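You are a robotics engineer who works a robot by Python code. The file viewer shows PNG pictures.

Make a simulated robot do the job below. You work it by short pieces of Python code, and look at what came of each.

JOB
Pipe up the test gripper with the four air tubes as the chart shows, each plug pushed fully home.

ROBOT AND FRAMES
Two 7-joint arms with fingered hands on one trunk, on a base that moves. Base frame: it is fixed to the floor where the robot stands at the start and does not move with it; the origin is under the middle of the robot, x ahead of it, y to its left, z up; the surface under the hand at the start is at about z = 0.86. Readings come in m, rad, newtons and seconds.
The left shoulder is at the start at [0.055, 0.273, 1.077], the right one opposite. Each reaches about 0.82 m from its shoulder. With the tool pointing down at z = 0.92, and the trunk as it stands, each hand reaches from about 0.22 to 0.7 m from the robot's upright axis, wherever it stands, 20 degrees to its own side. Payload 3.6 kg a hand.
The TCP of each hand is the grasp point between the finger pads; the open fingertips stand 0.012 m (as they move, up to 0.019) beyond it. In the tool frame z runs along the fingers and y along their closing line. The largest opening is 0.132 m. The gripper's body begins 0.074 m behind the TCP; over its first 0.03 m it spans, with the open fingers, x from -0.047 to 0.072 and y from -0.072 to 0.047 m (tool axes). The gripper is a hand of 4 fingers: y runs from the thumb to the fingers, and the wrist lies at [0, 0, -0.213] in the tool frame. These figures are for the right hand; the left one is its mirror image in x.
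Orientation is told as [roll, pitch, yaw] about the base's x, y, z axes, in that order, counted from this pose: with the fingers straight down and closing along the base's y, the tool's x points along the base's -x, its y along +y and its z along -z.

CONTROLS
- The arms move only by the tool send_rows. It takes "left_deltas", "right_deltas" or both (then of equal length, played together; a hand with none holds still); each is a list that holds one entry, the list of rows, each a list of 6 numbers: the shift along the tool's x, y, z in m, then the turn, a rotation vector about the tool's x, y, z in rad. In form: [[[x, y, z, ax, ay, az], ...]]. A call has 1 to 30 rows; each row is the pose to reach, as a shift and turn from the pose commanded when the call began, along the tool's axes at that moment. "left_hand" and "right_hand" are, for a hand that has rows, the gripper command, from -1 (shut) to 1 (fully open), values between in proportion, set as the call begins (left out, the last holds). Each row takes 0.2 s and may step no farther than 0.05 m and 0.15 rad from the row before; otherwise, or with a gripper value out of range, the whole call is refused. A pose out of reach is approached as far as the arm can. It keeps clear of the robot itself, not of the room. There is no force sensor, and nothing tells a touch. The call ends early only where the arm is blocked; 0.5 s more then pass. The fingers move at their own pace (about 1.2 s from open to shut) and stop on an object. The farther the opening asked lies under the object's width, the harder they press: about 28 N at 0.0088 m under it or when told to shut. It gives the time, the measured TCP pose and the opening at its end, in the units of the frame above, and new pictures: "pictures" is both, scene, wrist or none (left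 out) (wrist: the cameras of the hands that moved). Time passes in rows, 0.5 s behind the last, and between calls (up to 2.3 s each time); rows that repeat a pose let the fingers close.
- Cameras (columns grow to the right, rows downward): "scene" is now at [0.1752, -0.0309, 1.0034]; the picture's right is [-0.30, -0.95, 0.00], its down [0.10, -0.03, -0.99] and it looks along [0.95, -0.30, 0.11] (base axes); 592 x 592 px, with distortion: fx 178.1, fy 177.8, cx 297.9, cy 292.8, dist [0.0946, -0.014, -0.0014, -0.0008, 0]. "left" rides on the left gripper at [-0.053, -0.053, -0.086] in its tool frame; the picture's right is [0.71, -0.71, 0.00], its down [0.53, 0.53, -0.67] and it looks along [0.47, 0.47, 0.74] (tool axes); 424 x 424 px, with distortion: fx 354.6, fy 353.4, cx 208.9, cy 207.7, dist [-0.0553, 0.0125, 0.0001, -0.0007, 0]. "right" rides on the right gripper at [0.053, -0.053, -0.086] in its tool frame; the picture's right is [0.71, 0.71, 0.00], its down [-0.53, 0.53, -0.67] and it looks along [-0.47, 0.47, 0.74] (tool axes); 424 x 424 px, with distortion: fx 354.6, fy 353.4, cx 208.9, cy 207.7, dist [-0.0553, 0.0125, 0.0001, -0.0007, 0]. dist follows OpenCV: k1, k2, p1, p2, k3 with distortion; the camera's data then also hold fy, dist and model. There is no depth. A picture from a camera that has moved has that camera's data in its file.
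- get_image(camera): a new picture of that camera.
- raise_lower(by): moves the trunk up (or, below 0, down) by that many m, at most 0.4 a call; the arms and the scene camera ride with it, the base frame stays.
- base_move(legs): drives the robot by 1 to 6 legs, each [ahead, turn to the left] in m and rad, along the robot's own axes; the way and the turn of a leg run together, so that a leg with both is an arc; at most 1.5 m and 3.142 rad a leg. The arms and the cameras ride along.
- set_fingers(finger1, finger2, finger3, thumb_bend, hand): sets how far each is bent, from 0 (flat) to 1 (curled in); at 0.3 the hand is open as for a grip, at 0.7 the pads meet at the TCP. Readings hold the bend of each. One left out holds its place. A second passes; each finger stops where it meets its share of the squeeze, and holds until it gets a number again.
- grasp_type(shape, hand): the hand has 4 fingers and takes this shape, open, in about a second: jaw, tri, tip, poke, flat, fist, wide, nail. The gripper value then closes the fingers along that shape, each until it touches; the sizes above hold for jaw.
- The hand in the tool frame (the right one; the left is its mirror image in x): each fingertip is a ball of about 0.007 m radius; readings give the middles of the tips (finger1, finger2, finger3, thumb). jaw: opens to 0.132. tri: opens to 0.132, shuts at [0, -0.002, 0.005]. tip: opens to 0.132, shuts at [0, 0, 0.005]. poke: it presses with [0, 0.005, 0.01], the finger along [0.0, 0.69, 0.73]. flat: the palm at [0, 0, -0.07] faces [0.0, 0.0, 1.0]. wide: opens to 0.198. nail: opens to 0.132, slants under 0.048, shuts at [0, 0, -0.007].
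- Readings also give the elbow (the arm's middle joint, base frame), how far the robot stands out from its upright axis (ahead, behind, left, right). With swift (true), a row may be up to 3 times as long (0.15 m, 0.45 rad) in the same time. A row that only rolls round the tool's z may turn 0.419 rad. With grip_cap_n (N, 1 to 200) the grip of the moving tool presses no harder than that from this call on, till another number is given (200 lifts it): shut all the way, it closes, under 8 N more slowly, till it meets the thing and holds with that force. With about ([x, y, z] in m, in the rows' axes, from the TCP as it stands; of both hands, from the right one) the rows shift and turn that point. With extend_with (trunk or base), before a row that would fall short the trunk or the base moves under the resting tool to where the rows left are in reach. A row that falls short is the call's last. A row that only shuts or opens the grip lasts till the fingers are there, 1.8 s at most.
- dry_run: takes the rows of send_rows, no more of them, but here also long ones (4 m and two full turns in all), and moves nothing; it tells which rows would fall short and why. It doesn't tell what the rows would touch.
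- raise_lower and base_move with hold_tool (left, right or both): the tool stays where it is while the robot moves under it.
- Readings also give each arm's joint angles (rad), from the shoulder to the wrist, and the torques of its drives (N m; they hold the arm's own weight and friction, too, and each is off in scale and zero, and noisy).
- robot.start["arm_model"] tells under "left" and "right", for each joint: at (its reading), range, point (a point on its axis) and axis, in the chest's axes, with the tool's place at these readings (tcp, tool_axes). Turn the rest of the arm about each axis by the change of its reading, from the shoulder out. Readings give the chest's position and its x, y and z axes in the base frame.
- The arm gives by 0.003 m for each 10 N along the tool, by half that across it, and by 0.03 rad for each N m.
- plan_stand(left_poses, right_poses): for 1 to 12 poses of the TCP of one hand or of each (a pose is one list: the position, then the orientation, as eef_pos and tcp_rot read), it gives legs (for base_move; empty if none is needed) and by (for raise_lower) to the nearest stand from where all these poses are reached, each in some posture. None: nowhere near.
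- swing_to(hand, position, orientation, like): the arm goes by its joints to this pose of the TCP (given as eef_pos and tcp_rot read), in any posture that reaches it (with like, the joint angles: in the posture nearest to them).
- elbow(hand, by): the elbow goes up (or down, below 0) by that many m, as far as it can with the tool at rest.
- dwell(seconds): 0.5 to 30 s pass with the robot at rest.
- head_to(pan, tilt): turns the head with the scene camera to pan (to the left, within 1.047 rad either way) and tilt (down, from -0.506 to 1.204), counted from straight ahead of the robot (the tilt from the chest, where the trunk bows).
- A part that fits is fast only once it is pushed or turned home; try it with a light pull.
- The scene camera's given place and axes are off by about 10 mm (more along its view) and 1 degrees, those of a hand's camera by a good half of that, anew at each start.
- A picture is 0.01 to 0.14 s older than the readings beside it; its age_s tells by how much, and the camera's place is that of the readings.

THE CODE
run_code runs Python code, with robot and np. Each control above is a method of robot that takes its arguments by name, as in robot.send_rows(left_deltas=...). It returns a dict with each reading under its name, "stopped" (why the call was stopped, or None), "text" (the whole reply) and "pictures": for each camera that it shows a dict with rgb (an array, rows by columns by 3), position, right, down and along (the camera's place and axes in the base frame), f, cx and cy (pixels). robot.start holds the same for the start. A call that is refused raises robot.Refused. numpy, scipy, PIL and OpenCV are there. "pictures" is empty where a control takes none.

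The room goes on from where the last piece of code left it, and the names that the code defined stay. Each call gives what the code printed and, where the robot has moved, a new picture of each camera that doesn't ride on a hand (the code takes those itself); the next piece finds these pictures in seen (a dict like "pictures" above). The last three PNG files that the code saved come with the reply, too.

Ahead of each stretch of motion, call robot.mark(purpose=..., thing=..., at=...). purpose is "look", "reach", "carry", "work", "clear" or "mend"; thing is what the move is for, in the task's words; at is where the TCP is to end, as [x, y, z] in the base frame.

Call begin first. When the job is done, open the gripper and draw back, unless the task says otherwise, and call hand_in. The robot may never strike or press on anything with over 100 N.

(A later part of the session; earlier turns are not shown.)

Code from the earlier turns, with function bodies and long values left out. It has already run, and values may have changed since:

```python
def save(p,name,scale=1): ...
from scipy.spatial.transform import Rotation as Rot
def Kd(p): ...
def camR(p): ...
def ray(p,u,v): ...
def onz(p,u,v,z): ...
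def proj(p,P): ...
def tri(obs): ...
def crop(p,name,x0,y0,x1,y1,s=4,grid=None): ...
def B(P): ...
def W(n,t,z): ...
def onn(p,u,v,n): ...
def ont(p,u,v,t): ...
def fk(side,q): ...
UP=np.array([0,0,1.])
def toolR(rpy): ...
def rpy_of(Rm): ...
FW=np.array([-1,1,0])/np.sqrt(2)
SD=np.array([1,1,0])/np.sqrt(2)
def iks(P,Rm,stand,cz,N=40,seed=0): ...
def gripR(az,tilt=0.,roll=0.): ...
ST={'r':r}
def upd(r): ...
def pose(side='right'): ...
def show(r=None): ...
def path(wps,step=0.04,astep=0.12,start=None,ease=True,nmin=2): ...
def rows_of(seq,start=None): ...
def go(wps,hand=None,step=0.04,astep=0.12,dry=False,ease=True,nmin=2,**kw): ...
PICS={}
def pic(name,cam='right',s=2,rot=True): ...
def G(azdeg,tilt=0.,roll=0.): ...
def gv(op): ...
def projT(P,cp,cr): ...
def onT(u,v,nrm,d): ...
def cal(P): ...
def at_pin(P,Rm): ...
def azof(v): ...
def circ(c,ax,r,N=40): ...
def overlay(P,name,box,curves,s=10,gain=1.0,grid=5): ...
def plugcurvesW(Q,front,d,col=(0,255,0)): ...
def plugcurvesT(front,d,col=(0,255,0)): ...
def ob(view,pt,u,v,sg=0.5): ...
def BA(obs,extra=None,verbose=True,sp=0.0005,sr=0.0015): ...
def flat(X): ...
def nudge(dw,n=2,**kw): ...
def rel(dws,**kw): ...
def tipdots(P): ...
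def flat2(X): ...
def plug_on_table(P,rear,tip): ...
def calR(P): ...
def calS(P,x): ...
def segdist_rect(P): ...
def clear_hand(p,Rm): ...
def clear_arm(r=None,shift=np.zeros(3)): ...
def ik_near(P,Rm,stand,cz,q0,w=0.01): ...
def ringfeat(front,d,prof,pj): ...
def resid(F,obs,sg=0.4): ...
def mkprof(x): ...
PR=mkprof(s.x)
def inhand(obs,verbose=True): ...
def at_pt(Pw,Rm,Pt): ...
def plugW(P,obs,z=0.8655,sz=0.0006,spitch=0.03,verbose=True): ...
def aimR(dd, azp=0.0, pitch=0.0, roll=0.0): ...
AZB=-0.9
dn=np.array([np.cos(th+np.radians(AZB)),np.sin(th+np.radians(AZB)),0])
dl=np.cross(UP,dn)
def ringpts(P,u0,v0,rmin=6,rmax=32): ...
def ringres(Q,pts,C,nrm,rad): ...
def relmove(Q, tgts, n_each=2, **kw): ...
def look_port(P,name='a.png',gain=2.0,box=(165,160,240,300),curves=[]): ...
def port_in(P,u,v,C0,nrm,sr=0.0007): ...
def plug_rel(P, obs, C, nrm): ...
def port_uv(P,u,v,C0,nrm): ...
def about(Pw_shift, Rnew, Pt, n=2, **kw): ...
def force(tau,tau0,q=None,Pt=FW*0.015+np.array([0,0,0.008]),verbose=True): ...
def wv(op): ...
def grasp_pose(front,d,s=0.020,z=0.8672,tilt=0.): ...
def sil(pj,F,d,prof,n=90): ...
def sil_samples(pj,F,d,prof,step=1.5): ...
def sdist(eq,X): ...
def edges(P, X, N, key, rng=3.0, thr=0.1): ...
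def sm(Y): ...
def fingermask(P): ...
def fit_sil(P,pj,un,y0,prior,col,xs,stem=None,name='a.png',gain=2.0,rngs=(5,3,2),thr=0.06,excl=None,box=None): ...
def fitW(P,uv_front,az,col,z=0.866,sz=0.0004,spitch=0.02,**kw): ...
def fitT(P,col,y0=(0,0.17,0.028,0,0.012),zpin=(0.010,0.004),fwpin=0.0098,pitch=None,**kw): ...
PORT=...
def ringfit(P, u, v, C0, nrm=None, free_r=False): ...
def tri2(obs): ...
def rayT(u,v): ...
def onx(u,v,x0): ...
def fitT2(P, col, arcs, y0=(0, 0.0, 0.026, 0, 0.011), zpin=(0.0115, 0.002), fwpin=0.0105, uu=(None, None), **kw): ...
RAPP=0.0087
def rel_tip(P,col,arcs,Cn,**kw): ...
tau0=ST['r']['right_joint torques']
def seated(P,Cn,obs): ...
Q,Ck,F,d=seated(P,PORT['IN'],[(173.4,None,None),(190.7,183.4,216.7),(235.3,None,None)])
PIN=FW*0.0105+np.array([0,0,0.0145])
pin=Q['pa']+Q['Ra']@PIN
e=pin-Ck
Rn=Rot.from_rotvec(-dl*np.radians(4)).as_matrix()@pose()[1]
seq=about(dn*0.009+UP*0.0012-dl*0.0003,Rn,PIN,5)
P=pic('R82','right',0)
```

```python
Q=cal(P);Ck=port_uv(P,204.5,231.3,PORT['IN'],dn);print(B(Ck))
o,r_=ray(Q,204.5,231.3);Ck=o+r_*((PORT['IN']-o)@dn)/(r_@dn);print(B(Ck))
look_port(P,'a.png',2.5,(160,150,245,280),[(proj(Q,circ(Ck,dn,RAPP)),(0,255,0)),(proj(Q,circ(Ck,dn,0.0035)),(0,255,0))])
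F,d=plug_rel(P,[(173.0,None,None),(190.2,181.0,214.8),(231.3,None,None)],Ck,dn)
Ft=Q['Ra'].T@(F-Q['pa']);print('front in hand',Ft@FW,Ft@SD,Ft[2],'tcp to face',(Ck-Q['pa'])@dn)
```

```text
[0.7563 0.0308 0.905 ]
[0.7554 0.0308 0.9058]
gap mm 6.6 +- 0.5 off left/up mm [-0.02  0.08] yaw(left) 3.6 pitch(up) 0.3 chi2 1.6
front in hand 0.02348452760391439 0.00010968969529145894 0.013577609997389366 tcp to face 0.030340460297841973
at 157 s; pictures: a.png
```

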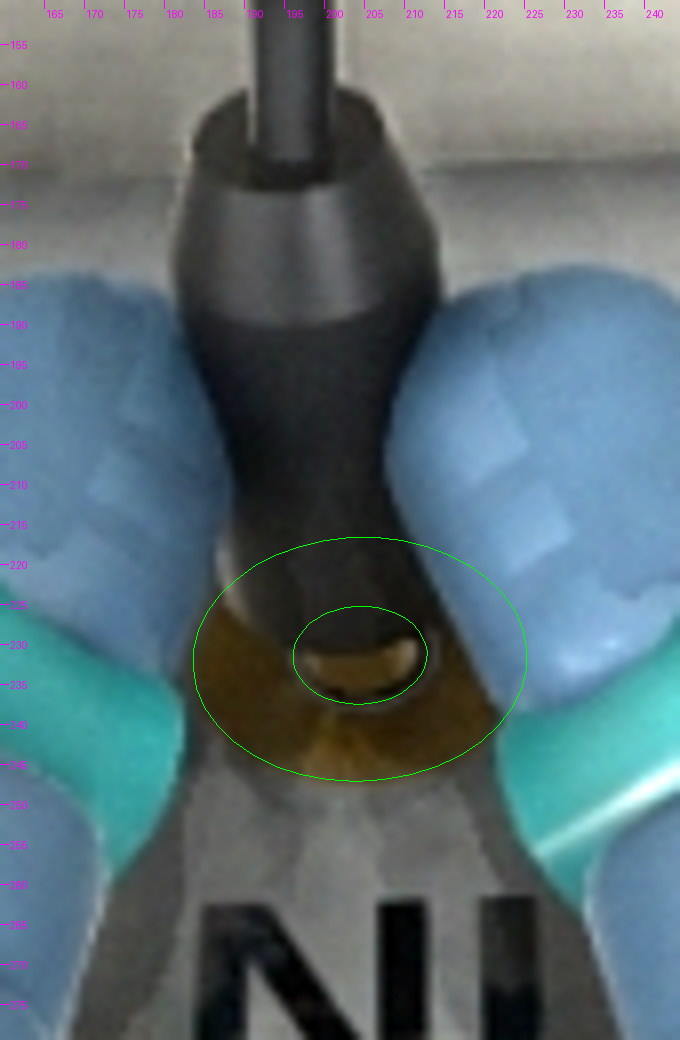

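```python
PB=FW*0.011+np.array([0,0,0.0055])
def presspose(Ck,gap,tilt=10.,roll=0.,up=0.001): return at_pt(Ck-dn*(gap+0.0261)+UP*up,G(AZB,tilt,roll),PB)
pp=presspose(Ck,0.0066);print(B(pp[0]),clear_hand(*pp))
robot.mark(purpose='reach',thing='back of the black plug in valves IN',at=[float(x) for x in pp[0]])
st=(Q['pa'],Q['Ra'])
PIN=FW*0.0105+np.array([0,0,0.014]);pin=Q['pa']+Q['Ra']@PIN
a=at_pt(pin-dn*0.003+dl*0.0012,G(AZB,7.5),PIN)
upd(robot.send_rows(right_deltas=[rows_of(path([a],start=st,ease=False,nmin=2),st)]));show()
# from here the command is about 2 mm ahead of where the hand was measured
a2=(a[0]+dn*0.002,a[1]);seq=path([(a2[0]-dn*0.012,a2[1]),pp],start=a2,ease=False,nmin=5)
upd(robot.send_rows(right_deltas=[rows_of(seq,a2)],right_hand=-0.68));show();print(ST['r']['right_fingertips'])
P=pic('R83','right',2);look_port(P,'a.png',2.0,(160,150,245,290),tipdots(P));print(B(cal(P)['pa']),B(pp[0]))
```

```text
[0.7109 0.0315 0.9103] {'wrist': 0.028, 'neck': 0.066, 'palm': 0.094, 'cam': 0.06, 'f1': 0.154, 'th': 0.126}
t 157.4 stopped None | tcp B [0.7247 0.0322 0.9168] az -1.0 tilt 8.0 roll -0.3 gap 0.1251
  q [0.88, 1.398, -1.466, 1.15, -1.459, 0.979, -2.389] elbow [ 0.6325 -0.2037  1.2803] base [ 0.0635 -0.367 ] -0.22 chest z 1.2951
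t 158.9 stopped None | tcp B [0.7139 0.0331 0.9152] az -1.7 tilt 11.1 roll 0.4 gap 0.0551
  q [0.909, 1.405, -1.52, 1.232, -1.55, 0.948, -2.253] elbow [ 0.6293 -0.206   1.2882] base [ 0.0635 -0.367 ] -0.22 chest z 1.2968
[[0.0539, 0.0003, 0.0049], [0.0007, 0.012, 0.0087], [-0.0104, 0.0, 0.0108], [0.0002, -0.0492, 0.005]]
[0.7132 0.0329 0.9156] [0.7109 0.0315 0.9103]
at 159 s; pictures: scene, R83.png, a.png
```

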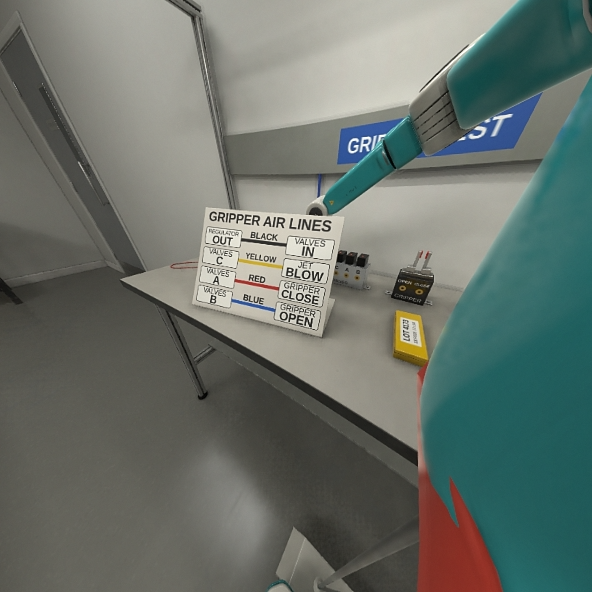

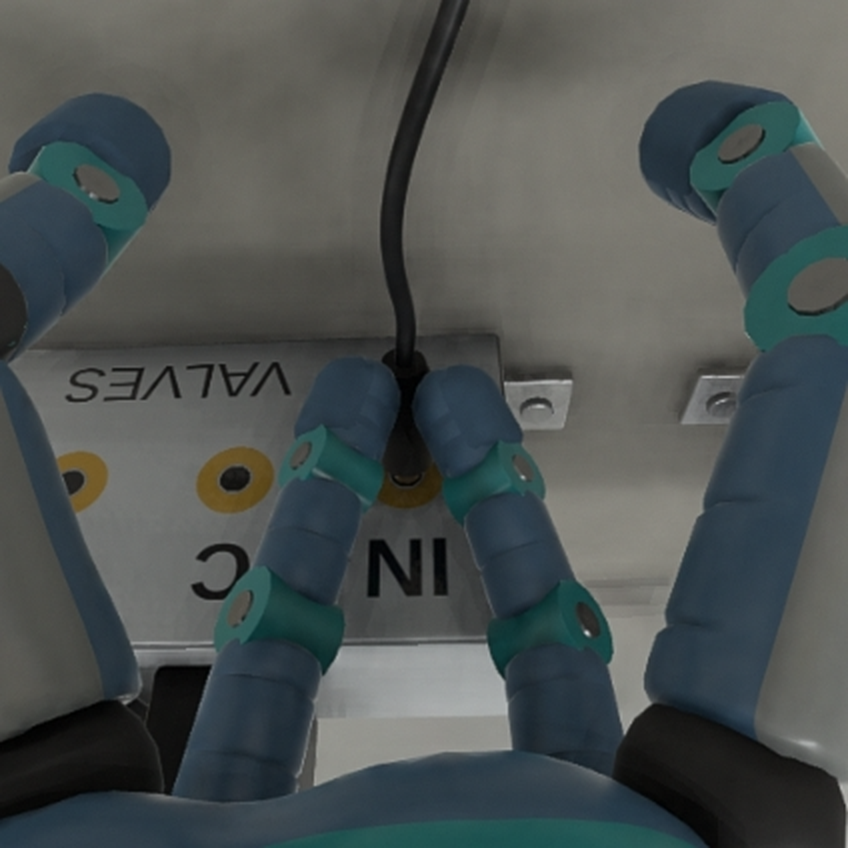

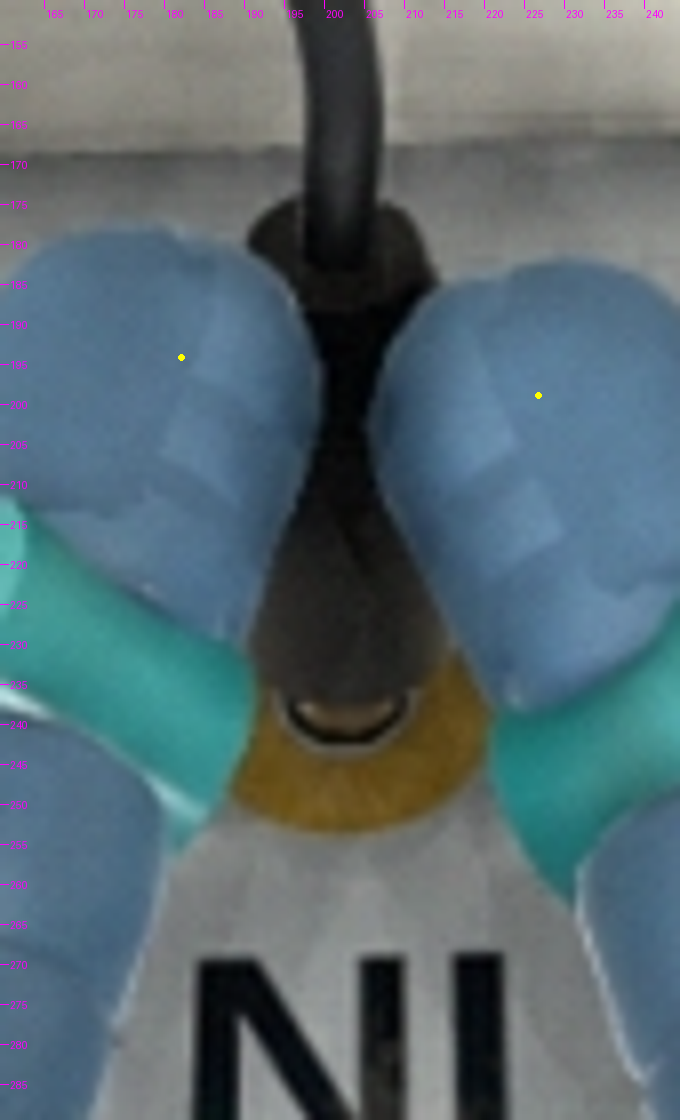

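```python
robot.mark(purpose='mend',thing='back of the black plug in valves IN',at=[float(x) for x in pp[0]])
r=upd(robot.set_fingers(finger1=0.6,finger2=0.6,finger3=0.6,thumb_bend=0.6,hand='right'));show();print(r['right_fingertips'],r['right_bend'])
P=pic('R84','right',2);look_port(P,'a.png',2.0,(160,150,245,290),tipdots(P));print(B(cal(P)['pa']),B(pp[0]))
```

```text
t 160.2 stopped None | tcp B [0.7134 0.031  0.9089] az -1.4 tilt 10.6 roll -0.0 gap 0.0179
  q [0.901, 1.396, -1.522, 1.223, -1.541, 0.942, -2.262] elbow [ 0.6278 -0.2022  1.2837] base [ 0.0635 -0.367 ] -0.22 chest z 1.2964
[[0.0219, 0.0001, 0.0051], [-0.0002, 0.023, 0.006], [-0.0306, 0.001, 0.0098], [0.0007, -0.0224, 0.0047]] [0.6, 0.6, 0.54, 0.6]
[0.7124 0.0307 0.909 ] [0.7109 0.0315 0.9103]
at 160 s; pictures: scene, R84.png, a.png
```

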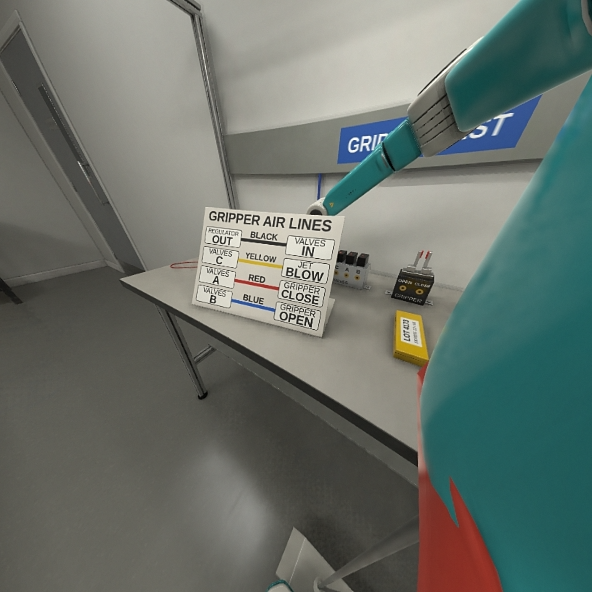

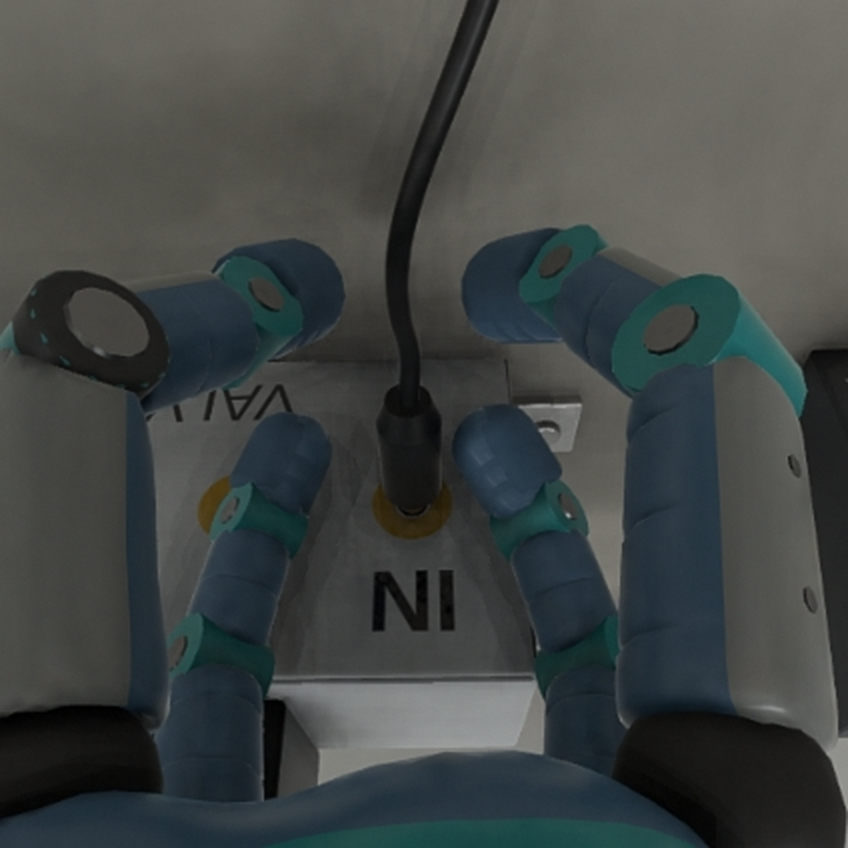

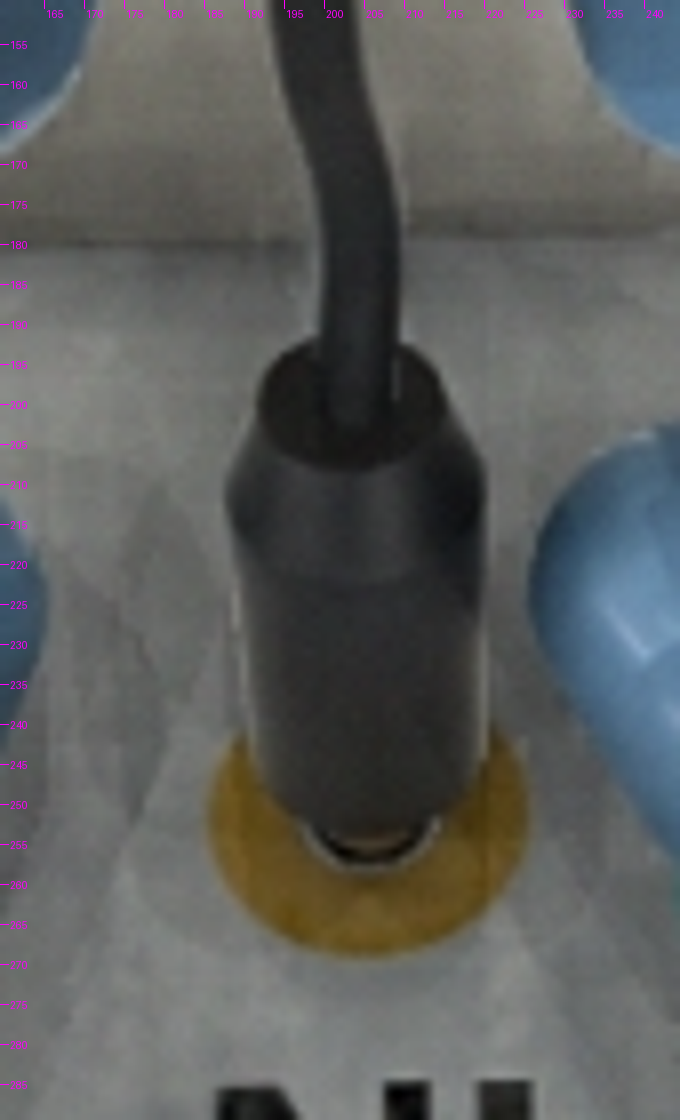

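```python
Q,Ck,F,d=seated(P,PORT['IN'],[(208.3,191.5,215),(222.7,187.8,220.3),(254.0,None,None)])
rear=F+d*PR[0][0];pb=Q['pa']+Q['Ra']@PB;e=pb-rear;print('PB - rear face fwd/left/up mm',np.round([e@dn*1e3,e@dl*1e3,e[2]*1e3],1))
# the same for the press that worked
P0=PICS['R54'];look_port(P0,'b.png',3.0,(160,150,245,290),tipdots(P0))
P0=PICS['R55'];look_port(P0,'c.png',3.0,(160,150,245,290),tipdots(P0))
```

```text
port [0.7554 0.0307 0.9043] 0.00867 45
gap mm 7.4 +- 0.7 off left/up mm [ 0.09 -0.02] yaw(left) 0.6 pitch(up) 2.3 chi2 0.8
front in hand fw/side/z [0.0341 0.001  0.0115] tcp to face 0.043
PB - rear face fwd/left/up mm [ 3.3 -0.5  2.8]
at 160 s; pictures: b.png, c.png
```

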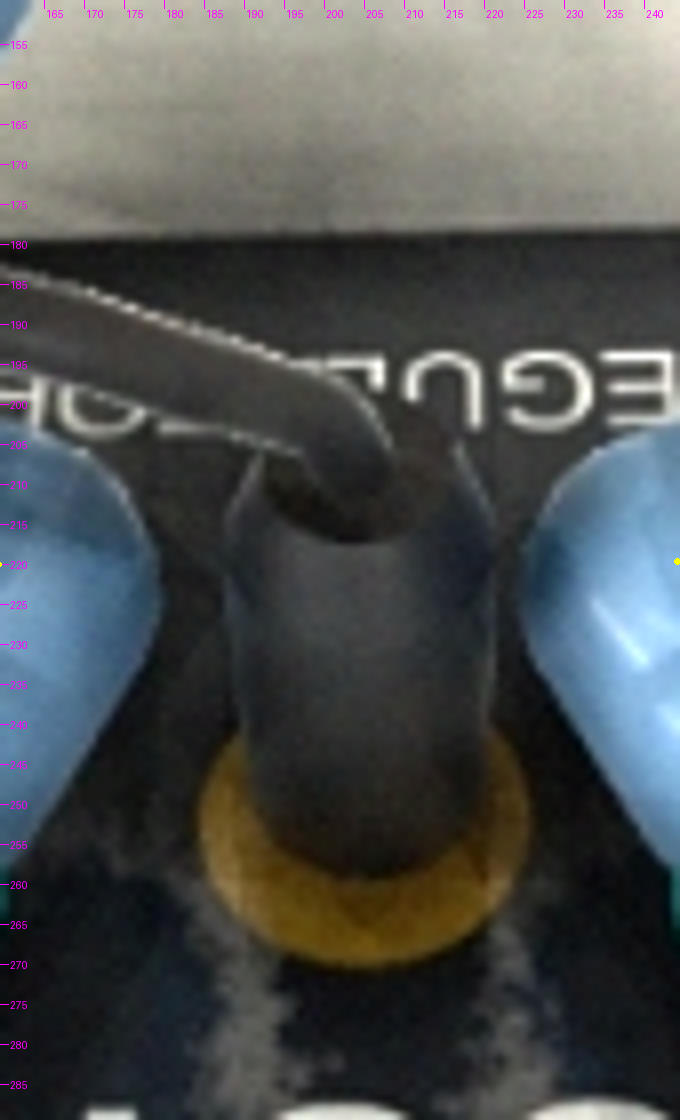

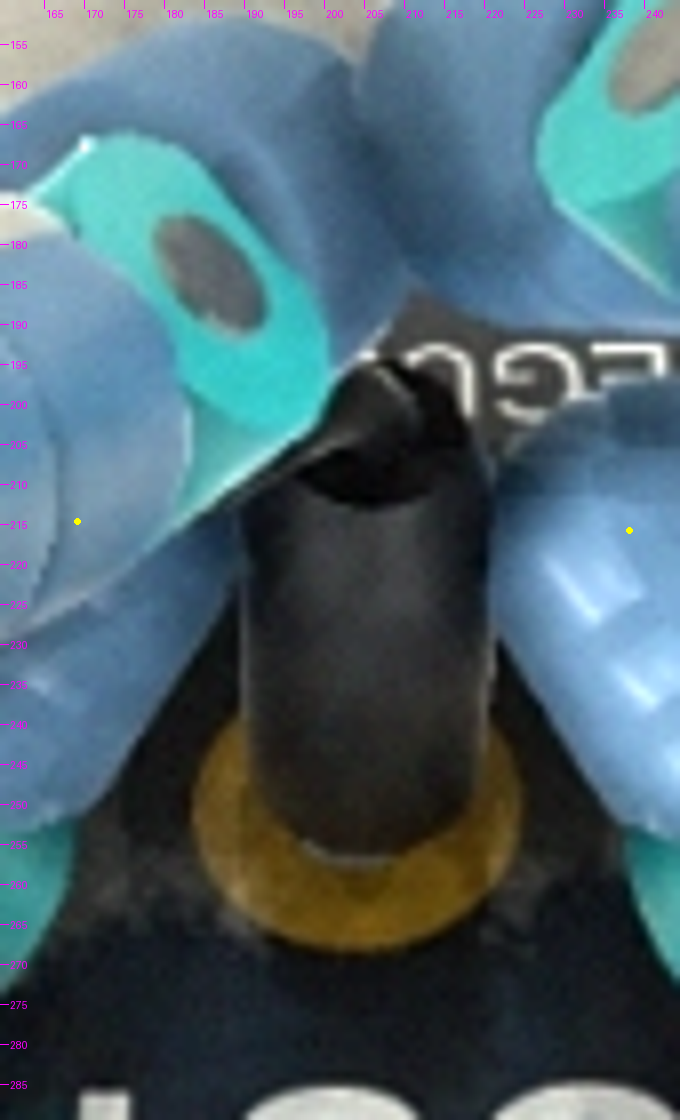

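```python
robot.mark(purpose='reach',thing='back of the black plug in valves IN',at=[float(x) for x in Q['pa']-dn*0.002-UP*0.0018])
rel([-dn*0.002+dl*0.0004-UP*0.0018],right_hand=-0.7);print(ST['r']['right_fingertips'])
tau0=ST['r']['right_joint torques']
P=pic('R85','right',0);look_port(P,'b.png',2.0,(160,150,245,290),tipdots(P))
rel([np.zeros(3)],right_hand=-1.0);print(ST['r']['right_fingertips']);force(ST['r']['right_joint torques'],tau0)
P=pic('R86','right',2);look_port(P,'a.png',2.0,(160,150,245,290),tipdots(P))
```

```text
t 160.7 stopped None | tcp B [0.7108 0.0313 0.9067] az -1.4 tilt 10.5 roll 0.0 gap 0.0291
  q [0.901, 1.389, -1.522, 1.218, -1.545, 0.941, -2.258] elbow [ 0.6262 -0.2034  1.2872] base [ 0.0635 -0.367 ] -0.22 chest z 1.2964
[[0.0231, 0.0003, 0.005], [0.0003, 0.0203, 0.0063], [-0.0221, -0.0002, 0.0044], [-0.0004, -0.0206, 0.0046]]
t 162.2 stopped None | tcp B [0.7095 0.0317 0.9075] az -1.4 tilt 10.5 roll 0.0 gap 0.0001
  q [0.902, 1.391, -1.522, 1.222, -1.545, 0.941, -2.257] elbow [ 0.6262 -0.2034  1.2872] base [ 0.0635 -0.367 ] -0.22 chest z 1.2966
[[0.009, 0.0001, 0.0093], [0.0005, 0.0102, 0.0112], [-0.0138, -0.001, 0.0084], [0.0002, -0.0087, 0.0065]]
force on plug fwd/left/up [ 0.7 -0.5 -0.7] resid [-0.1  0.6 -0.1  0.6 -0.1 -0.  -0. ]
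at 162 s; pictures: scene, b.png, R86.png, a.png
```

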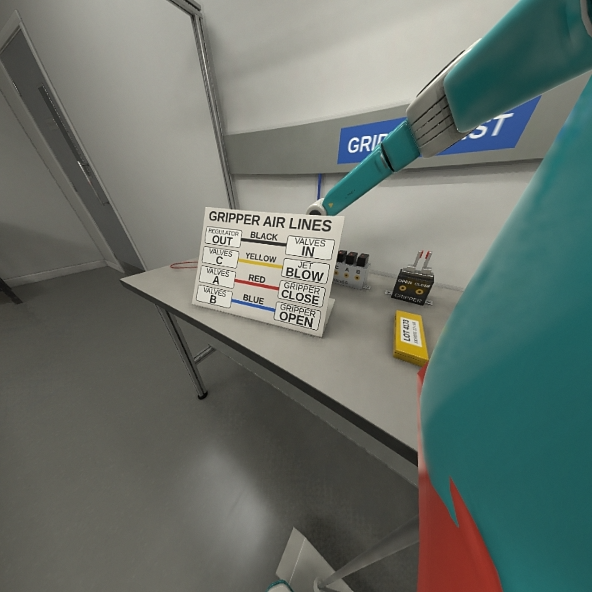

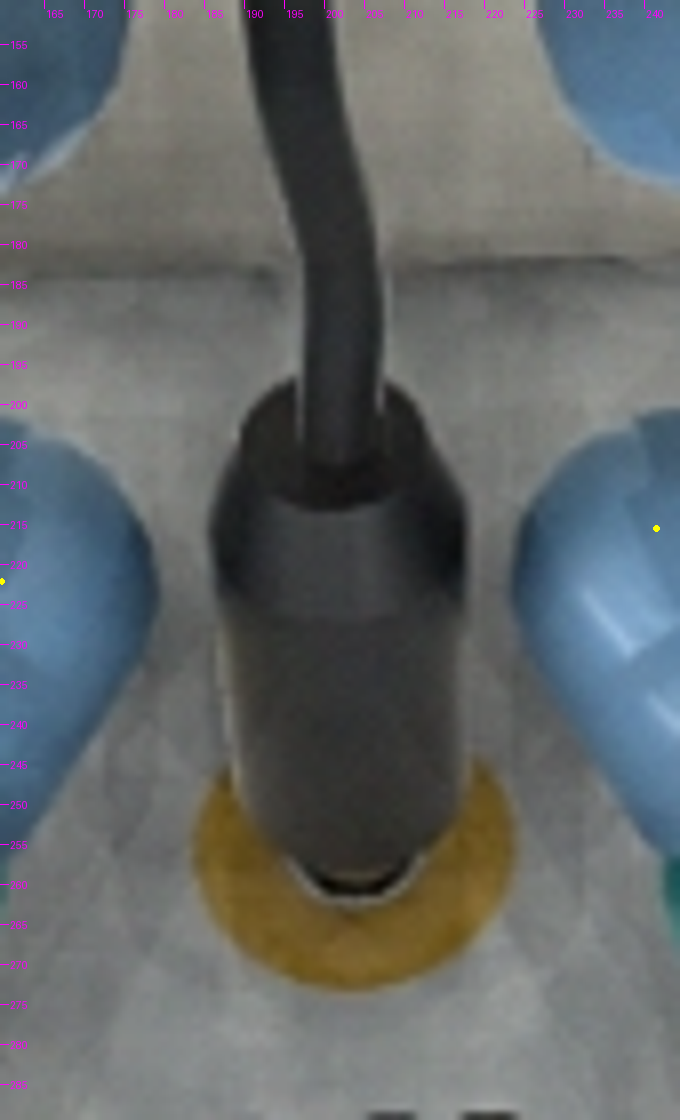

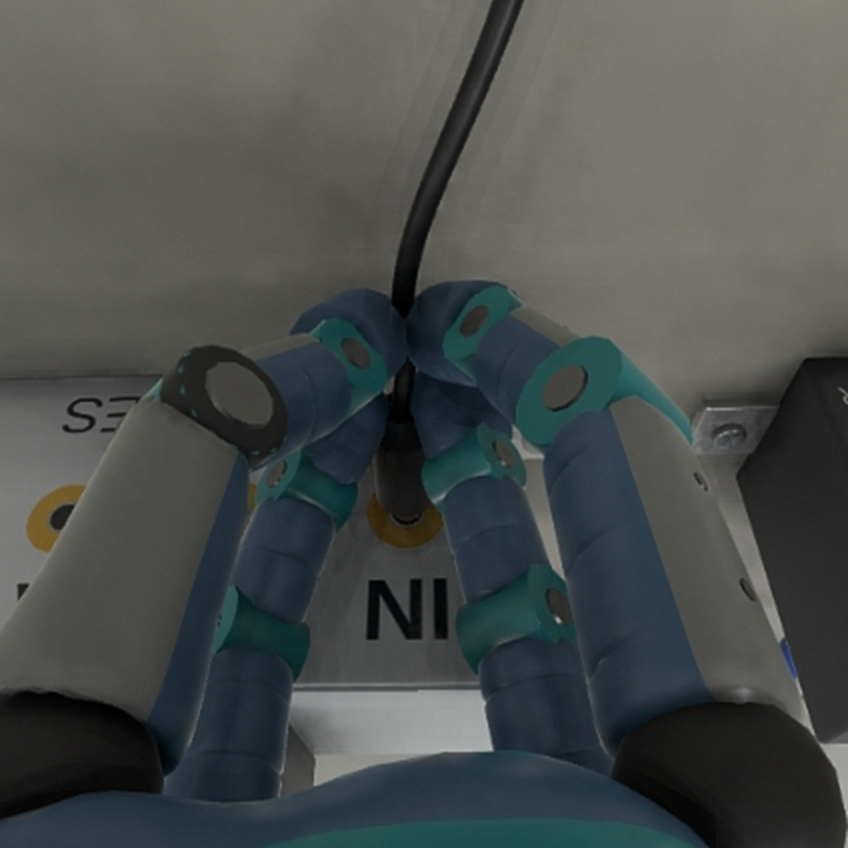

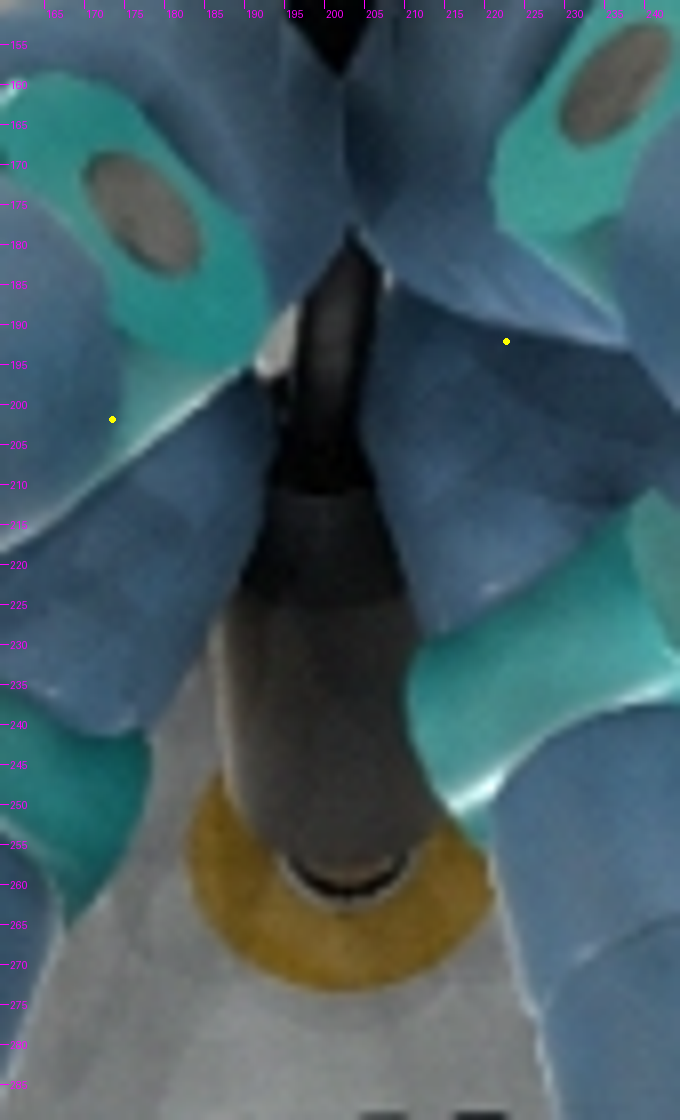

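```python
robot.mark(purpose='work',thing='press the black plug home in valves IN',at=[float(x) for x in pose()[0]+dn*0.012])
PC=FW*0.010+np.array([0,0,0.009])
Rn=Rot.from_rotvec(-dl*np.radians(2.5)).as_matrix()@pose()[1]
upd(robot.send_rows(right_deltas=[rows_of(about(dn*0.016+UP*0.001,Rn,PC,6))]));show();force(ST['r']['right_joint torques'],tau0);print(ST['r']['right_fingertips'])
P=pic('R87','right',2);look_port(P,'a.png',2.0,(160,150,245,290));print(B(cal(P)['pa']))
```

```text
t 163.8 stopped None | tcp B [0.7129 0.0326 0.9085] az -1.1 tilt 11.8 roll -0.1 gap 0.0001
  q [0.902, 1.381, -1.525, 1.206, -1.559, 0.941, -2.26] elbow [ 0.6276 -0.2015  1.2803] base [ 0.0635 -0.367 ] -0.22 chest z 1.2987
force on plug fwd/left/up [22.4  3.9 -0.7] resid [-0.3  0.1  0.1  0.2 -0.   0.  -0.1]
[[0.003, 0.0, 0.0066], [0.0, 0.0039, 0.009], [-0.0079, 0.0003, 0.009], [0.0009, -0.0018, 0.0032]]
[0.7119 0.0322 0.9081]
at 164 s; pictures: scene, R87.png, a.png
```

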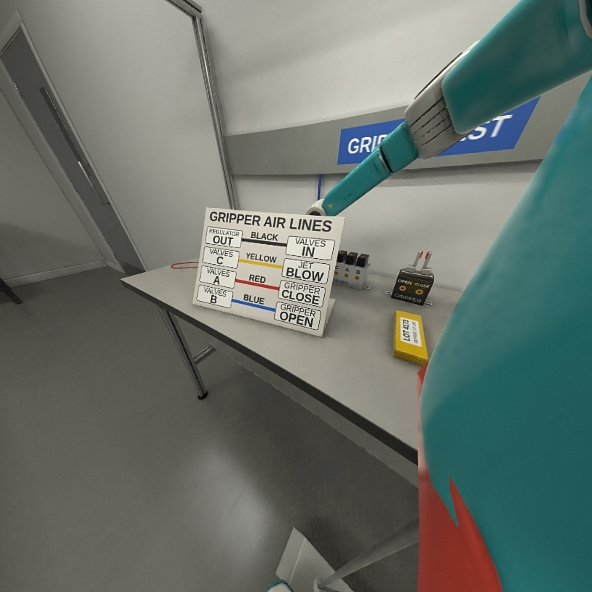

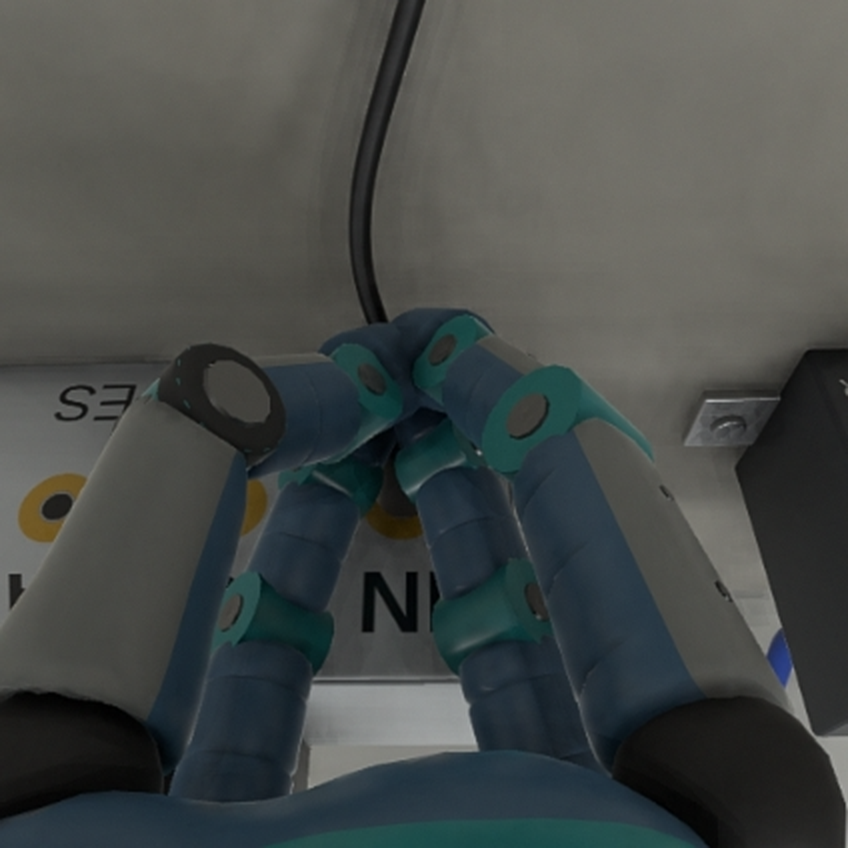

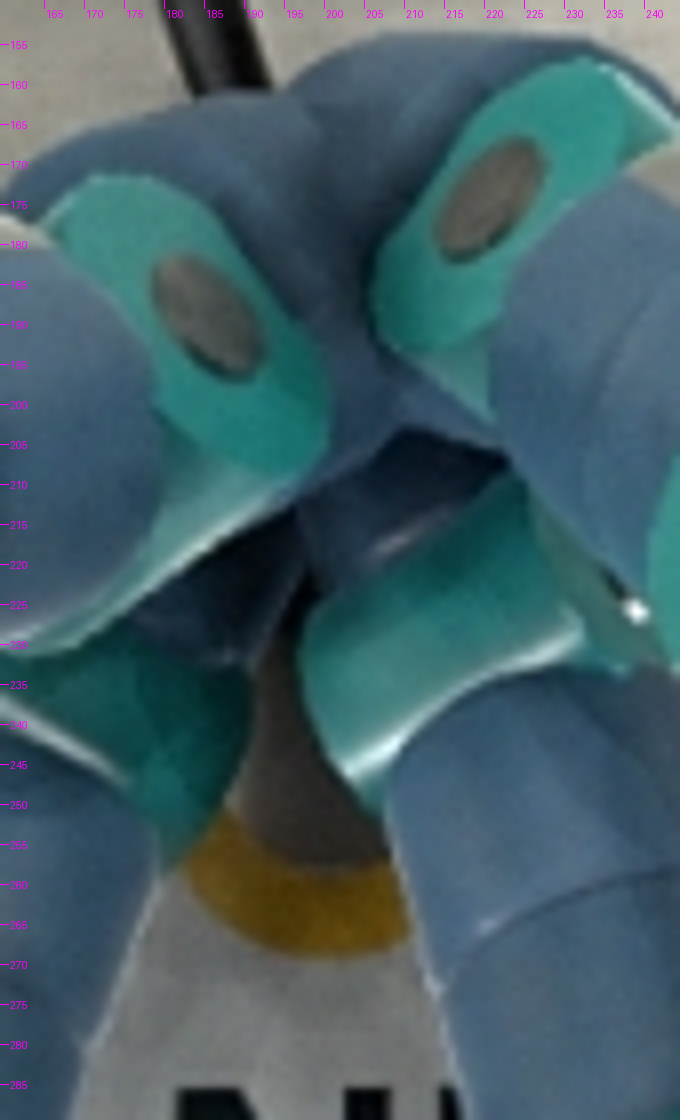

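```python
rel([dn*x for x in (0.0025,0.005,0.007)]);force(ST['r']['right_joint torques'],tau0);print(ST['r']['right_fingertips'])
P=pic('R88','right',0);look_port(P,'a.png',2.0,(160,150,245,290));print(B(cal(P)['pa']))
```

```text
t 164.6 stopped None | tcp B [0.7171 0.0304 0.9091] az -0.8 tilt 11.6 roll -0.3 gap 0.0001
  q [0.899, 1.377, -1.522, 1.185, -1.548, 0.942, -2.283] elbow [ 0.6274 -0.1986  1.2809] base [ 0.0635 -0.367 ] -0.22 chest z 1.2988
force on plug fwd/left/up [26.9  5.8 -2. ] resid [-0.7 -0.   0.3  0.3 -0.1  0.  -0.1]
[[0.003, 0.0, 0.0066], [0.0, 0.0039, 0.009], [-0.0079, 0.0003, 0.009], [0.0009, -0.0018, 0.0032]]
[0.7166 0.0313 0.9089]
at 165 s; pictures: scene, a.png
```

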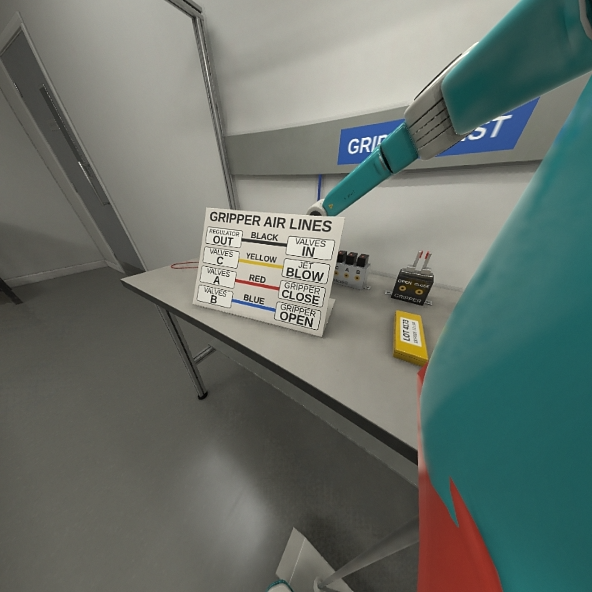

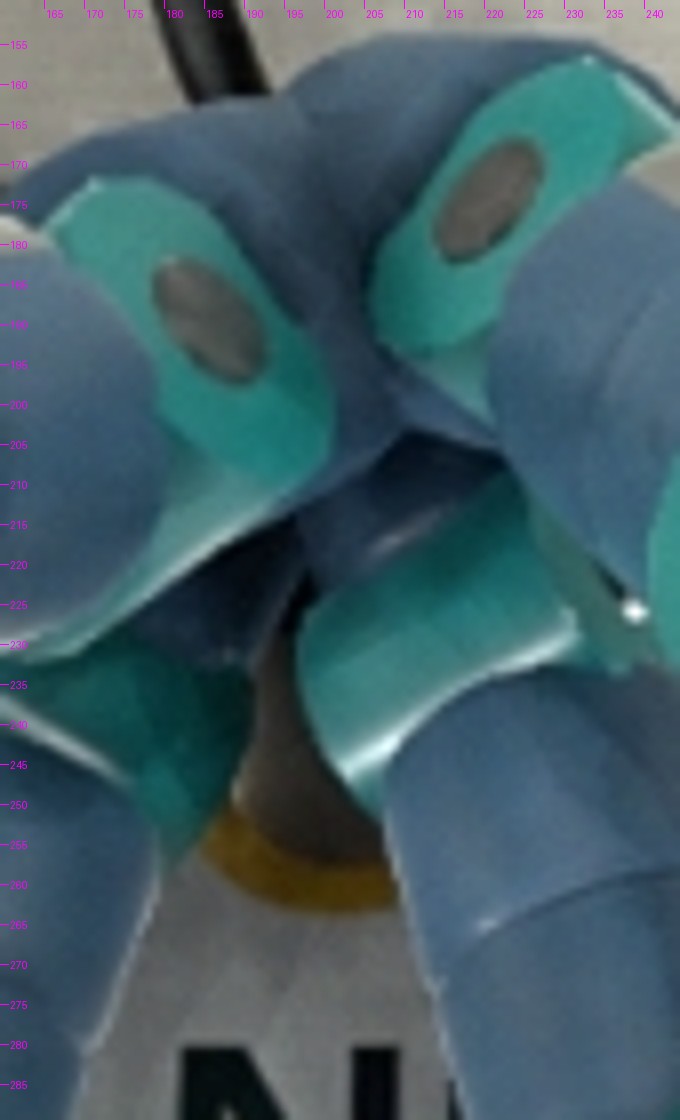

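```python
robot.mark(purpose='work',thing='light pull on the black plug in valves IN',at=[float(x) for x in pose()[0]-dn*0.005])
rel([-dn*x for x in (0.007,0.014,0.019,0.023)]);force(ST['r']['right_joint torques'],tau0);print(ST['r']['right_fingertips'])
P=pic('R89','right',0);look_port(P,'a.png',2.0,(160,150,245,290));print(B(cal(P)['pa']))
```

```text
t 165.9 stopped None | tcp B [0.7136 0.0308 0.9076] az -1.2 tilt 13.2 roll -0.0 gap 0.0001
  q [0.909, 1.391, -1.534, 1.244, -1.611, 0.944, -2.201] elbow [ 0.6305 -0.2016  1.2863] base [ 0.0634 -0.3669] -0.22 chest z 1.2979
force on plug fwd/left/up [-6.8 -1.1 -0.4] resid [-0.1  0.1  0.   0.1 -0.   0.  -0.1]
[[0.003, 0.0, 0.0066], [0.0, 0.0039, 0.009], [-0.0079, 0.0003, 0.009], [0.0009, -0.0018, 0.0032]]
[0.7139 0.0318 0.9082]
at 166 s; pictures: scene, a.png
```

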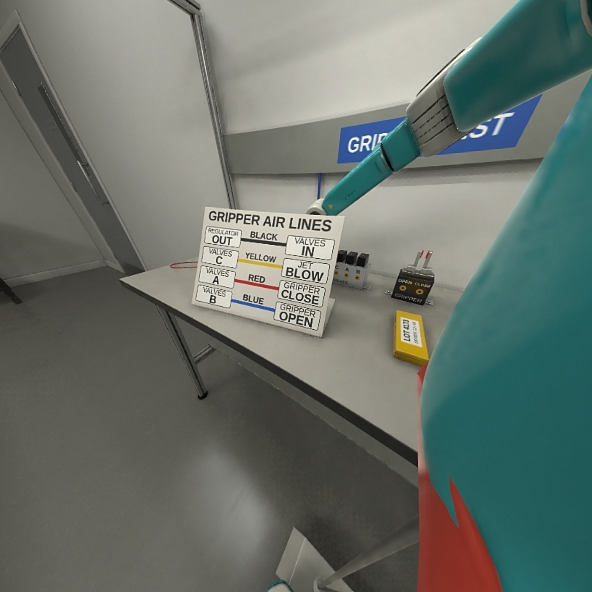

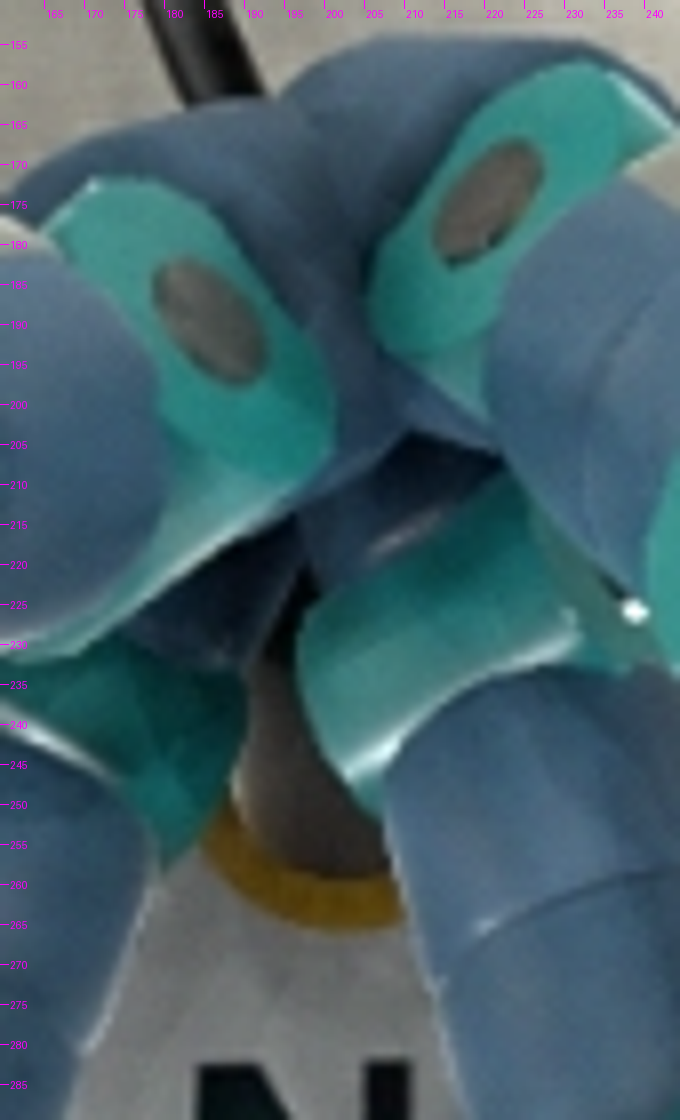

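```python
for j in robot.start['arm_model']['right']['joints'] if isinstance(robot.start['arm_model']['right'],dict) and 'joints' in robot.start['arm_model']['right'] else [robot.start['arm_model']['right']]: print(j)
S=pic('s2','scene',0);crop(S,'a.png',130,230,230,300,10,10)
```

```text
{'at': [0.33144, 2.51345, 0.11589, 1.71147, -0.57386, 1.75807, 1.84848], 'range': [[-1.15192, 2.96706], [-0.40143, 2.56563], [-2.56563, 2.56563], [0.03491, 2.51327], [-2.86234, 2.86234], [-2.00713, 2.00713], [-3.00197, 3.00197]], 'point': [[0.0191, -0.2145, 0.0015], [0.0257, -0.2822, 0.0025], [0.0074, -0.3381, 0.0753], [-0.0089, -0.4631, 0.2561], [0.0747, -0.4548, 0.304], [0.2563, -0.402, 0.3549], [0.2606, -0.402, 0.3]], 'axis': [[-0.0002, -0.9553, 0.2956], [-0.9454, -0.0962, -0.3115], [-0.1955, -0.5973, 0.7778], [-0.3685, 0.7798, 0.5061], [0.9273, 0.2695, 0.2598], [-0.2735, 0.9616, -0.0214], [0.0786, 0.0001, -0.9969]], 'slides': [False, False, False, False, False, False, False], 'tcp': [0.273, -0.4019, 0.1426], 'tool_axes': [[-0.9969, -0.0003, -0.0786], [-0.0003, 1.0, 0.0001], [0.0786, 0.0001, -0.9969]]}
at 166 s; pictures: a.png
```

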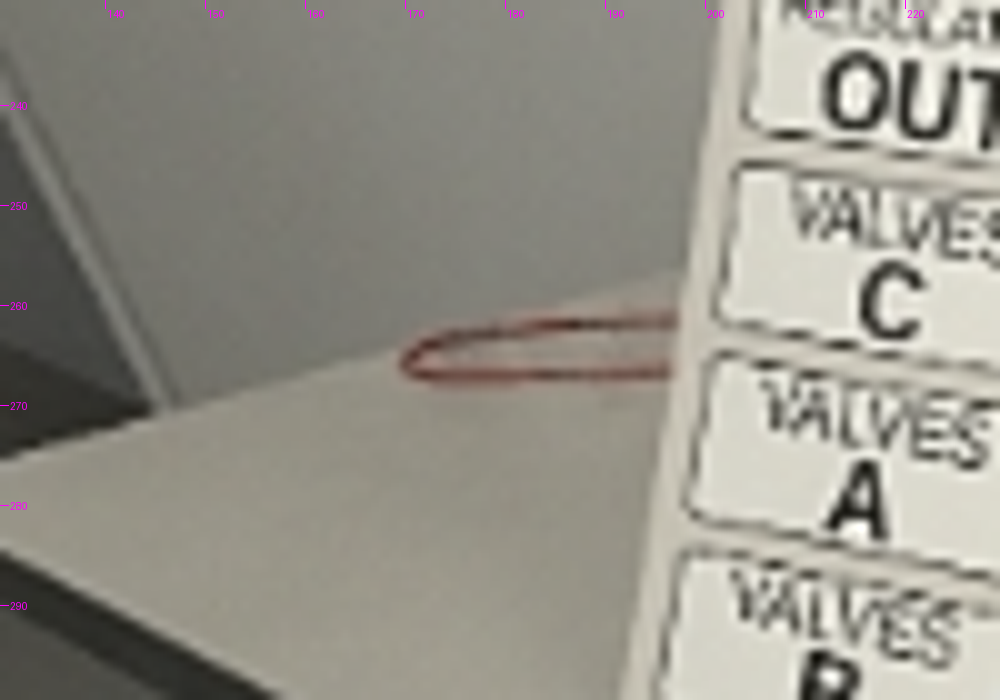

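```python
def checkpath(wps,stand=None,cz=None,q0=None,start=None,every=2):
    r=ST['r'];stand=stand or r['robot x, y, heading'];cz=cz or r['chest position'][2];q=np.array(q0 if q0 is not None else r['right_joint angles'])
    seq=path(wps,0.03,0.12,start=start)
    for i,(p,Rm) in enumerate(seq):
        q,e,pts=ik_near(p,Rm,stand,cz,q)
        if i%every==0 or i==len(seq)-1:
            c=clear_hand(p,Rm);k=min(c,key=c.get)
            fa=min(segdist_rect(pts[3]+(pts[5]-pts[3])*s)-0.042 for s in np.linspace(0,1,12))
            print(B(p).round(3),'az',round(azof(Rm@FW)),k,c[k],'forearm',round(fa,3),'err',round(e,4),'q',q.round(2),'elbow',B(pts[3]).round(2))
    return q
p,Rm=pose()
wps=[(p-dn*0.008+UP*0.004,G(-1,9)),(W(0.698,0.033,0.945),G(-5,1)),(W(0.712,0.04,1.0),G(-25,0)),(W(0.725,0.04,1.04),G(-35,0))]
checkpath(wps)
print(B(W(0.73,0.49,0.86)))
```

```text
[0.708 0.031 0.91 ] az -1 wrist 0.024 forearm 0.027 err 0.0001 q [ 0.89  1.4  -1.52  1.25 -1.55  0.93 -2.25] elbow [ 0.63 -0.2   1.29]
[0.698 0.033 0.948] az -6 cam 0.037 forearm 0.064 err 0.0001 q [ 0.9   1.47 -1.44  1.22 -1.32  1.03 -2.37] elbow [ 0.63 -0.21  1.3 ]
[0.705 0.038 0.978] az -17 cam 0.035 forearm 0.088 err 0.0 q [ 0.94  1.5  -1.43  1.21 -1.29  1.1  -2.2 ] elbow [ 0.64 -0.21  1.31]
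[0.716 0.04  1.014] az -29 cam 0.041 forearm 0.119 err 0.0 q [ 1.    1.53 -1.42  1.18 -1.27  1.18 -2.05] elbow [ 0.64 -0.22  1.33]
[0.725 0.04  1.04 ] az -35 th 0.056 forearm 0.14 err 0.0 q [ 1.04  1.56 -1.41  1.16 -1.26  1.24 -1.97] elbow [ 0.64 -0.22  1.34]
[0.73 0.49 0.86]
at 166 s; pictures: none, as the robot has not moved
```

```python
robot.mark(purpose='clear',thing='black plug in valves IN',at=[float(x) for x in wps[-1][0]])
go(wps[:2],hand=-0.62,step=0.015)
P=pic('R90','right',2)
go(wps[2:],step=0.035)
P=pic('R91','right',2);print(clear_arm(),clear_hand(*pose()))
```

```text
t 167.3 stopped None | tcp B [0.6939 0.0347 0.9472] az -4.7 tilt 0.9 roll -0.1 gap 0.038
  q [0.908, 1.452, -1.431, 1.218, -1.337, 1.042, -2.37] elbow [ 0.6344 -0.2115  1.3016] base [ 0.0635 -0.367 ] -0.22 chest z 1.2979
t 169.1 stopped None | tcp B [0.7257 0.0395 1.0378] az -35.2 tilt -0.2 roll -0.0 gap 0.0378
  q [1.028, 1.55, -1.384, 1.148, -1.269, 1.25, -1.97] elbow [ 0.6399 -0.2229  1.3356] base [ 0.0635 -0.367 ] -0.22 chest z 1.2979
(np.float64(0.141), np.float64(0.199)) {'wrist': 0.133, 'neck': 0.116, 'palm': 0.087, 'cam': 0.058, 'f1': 0.149, 'th': 0.058}
at 169 s; pictures: scene, R90.png, R91.png
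```

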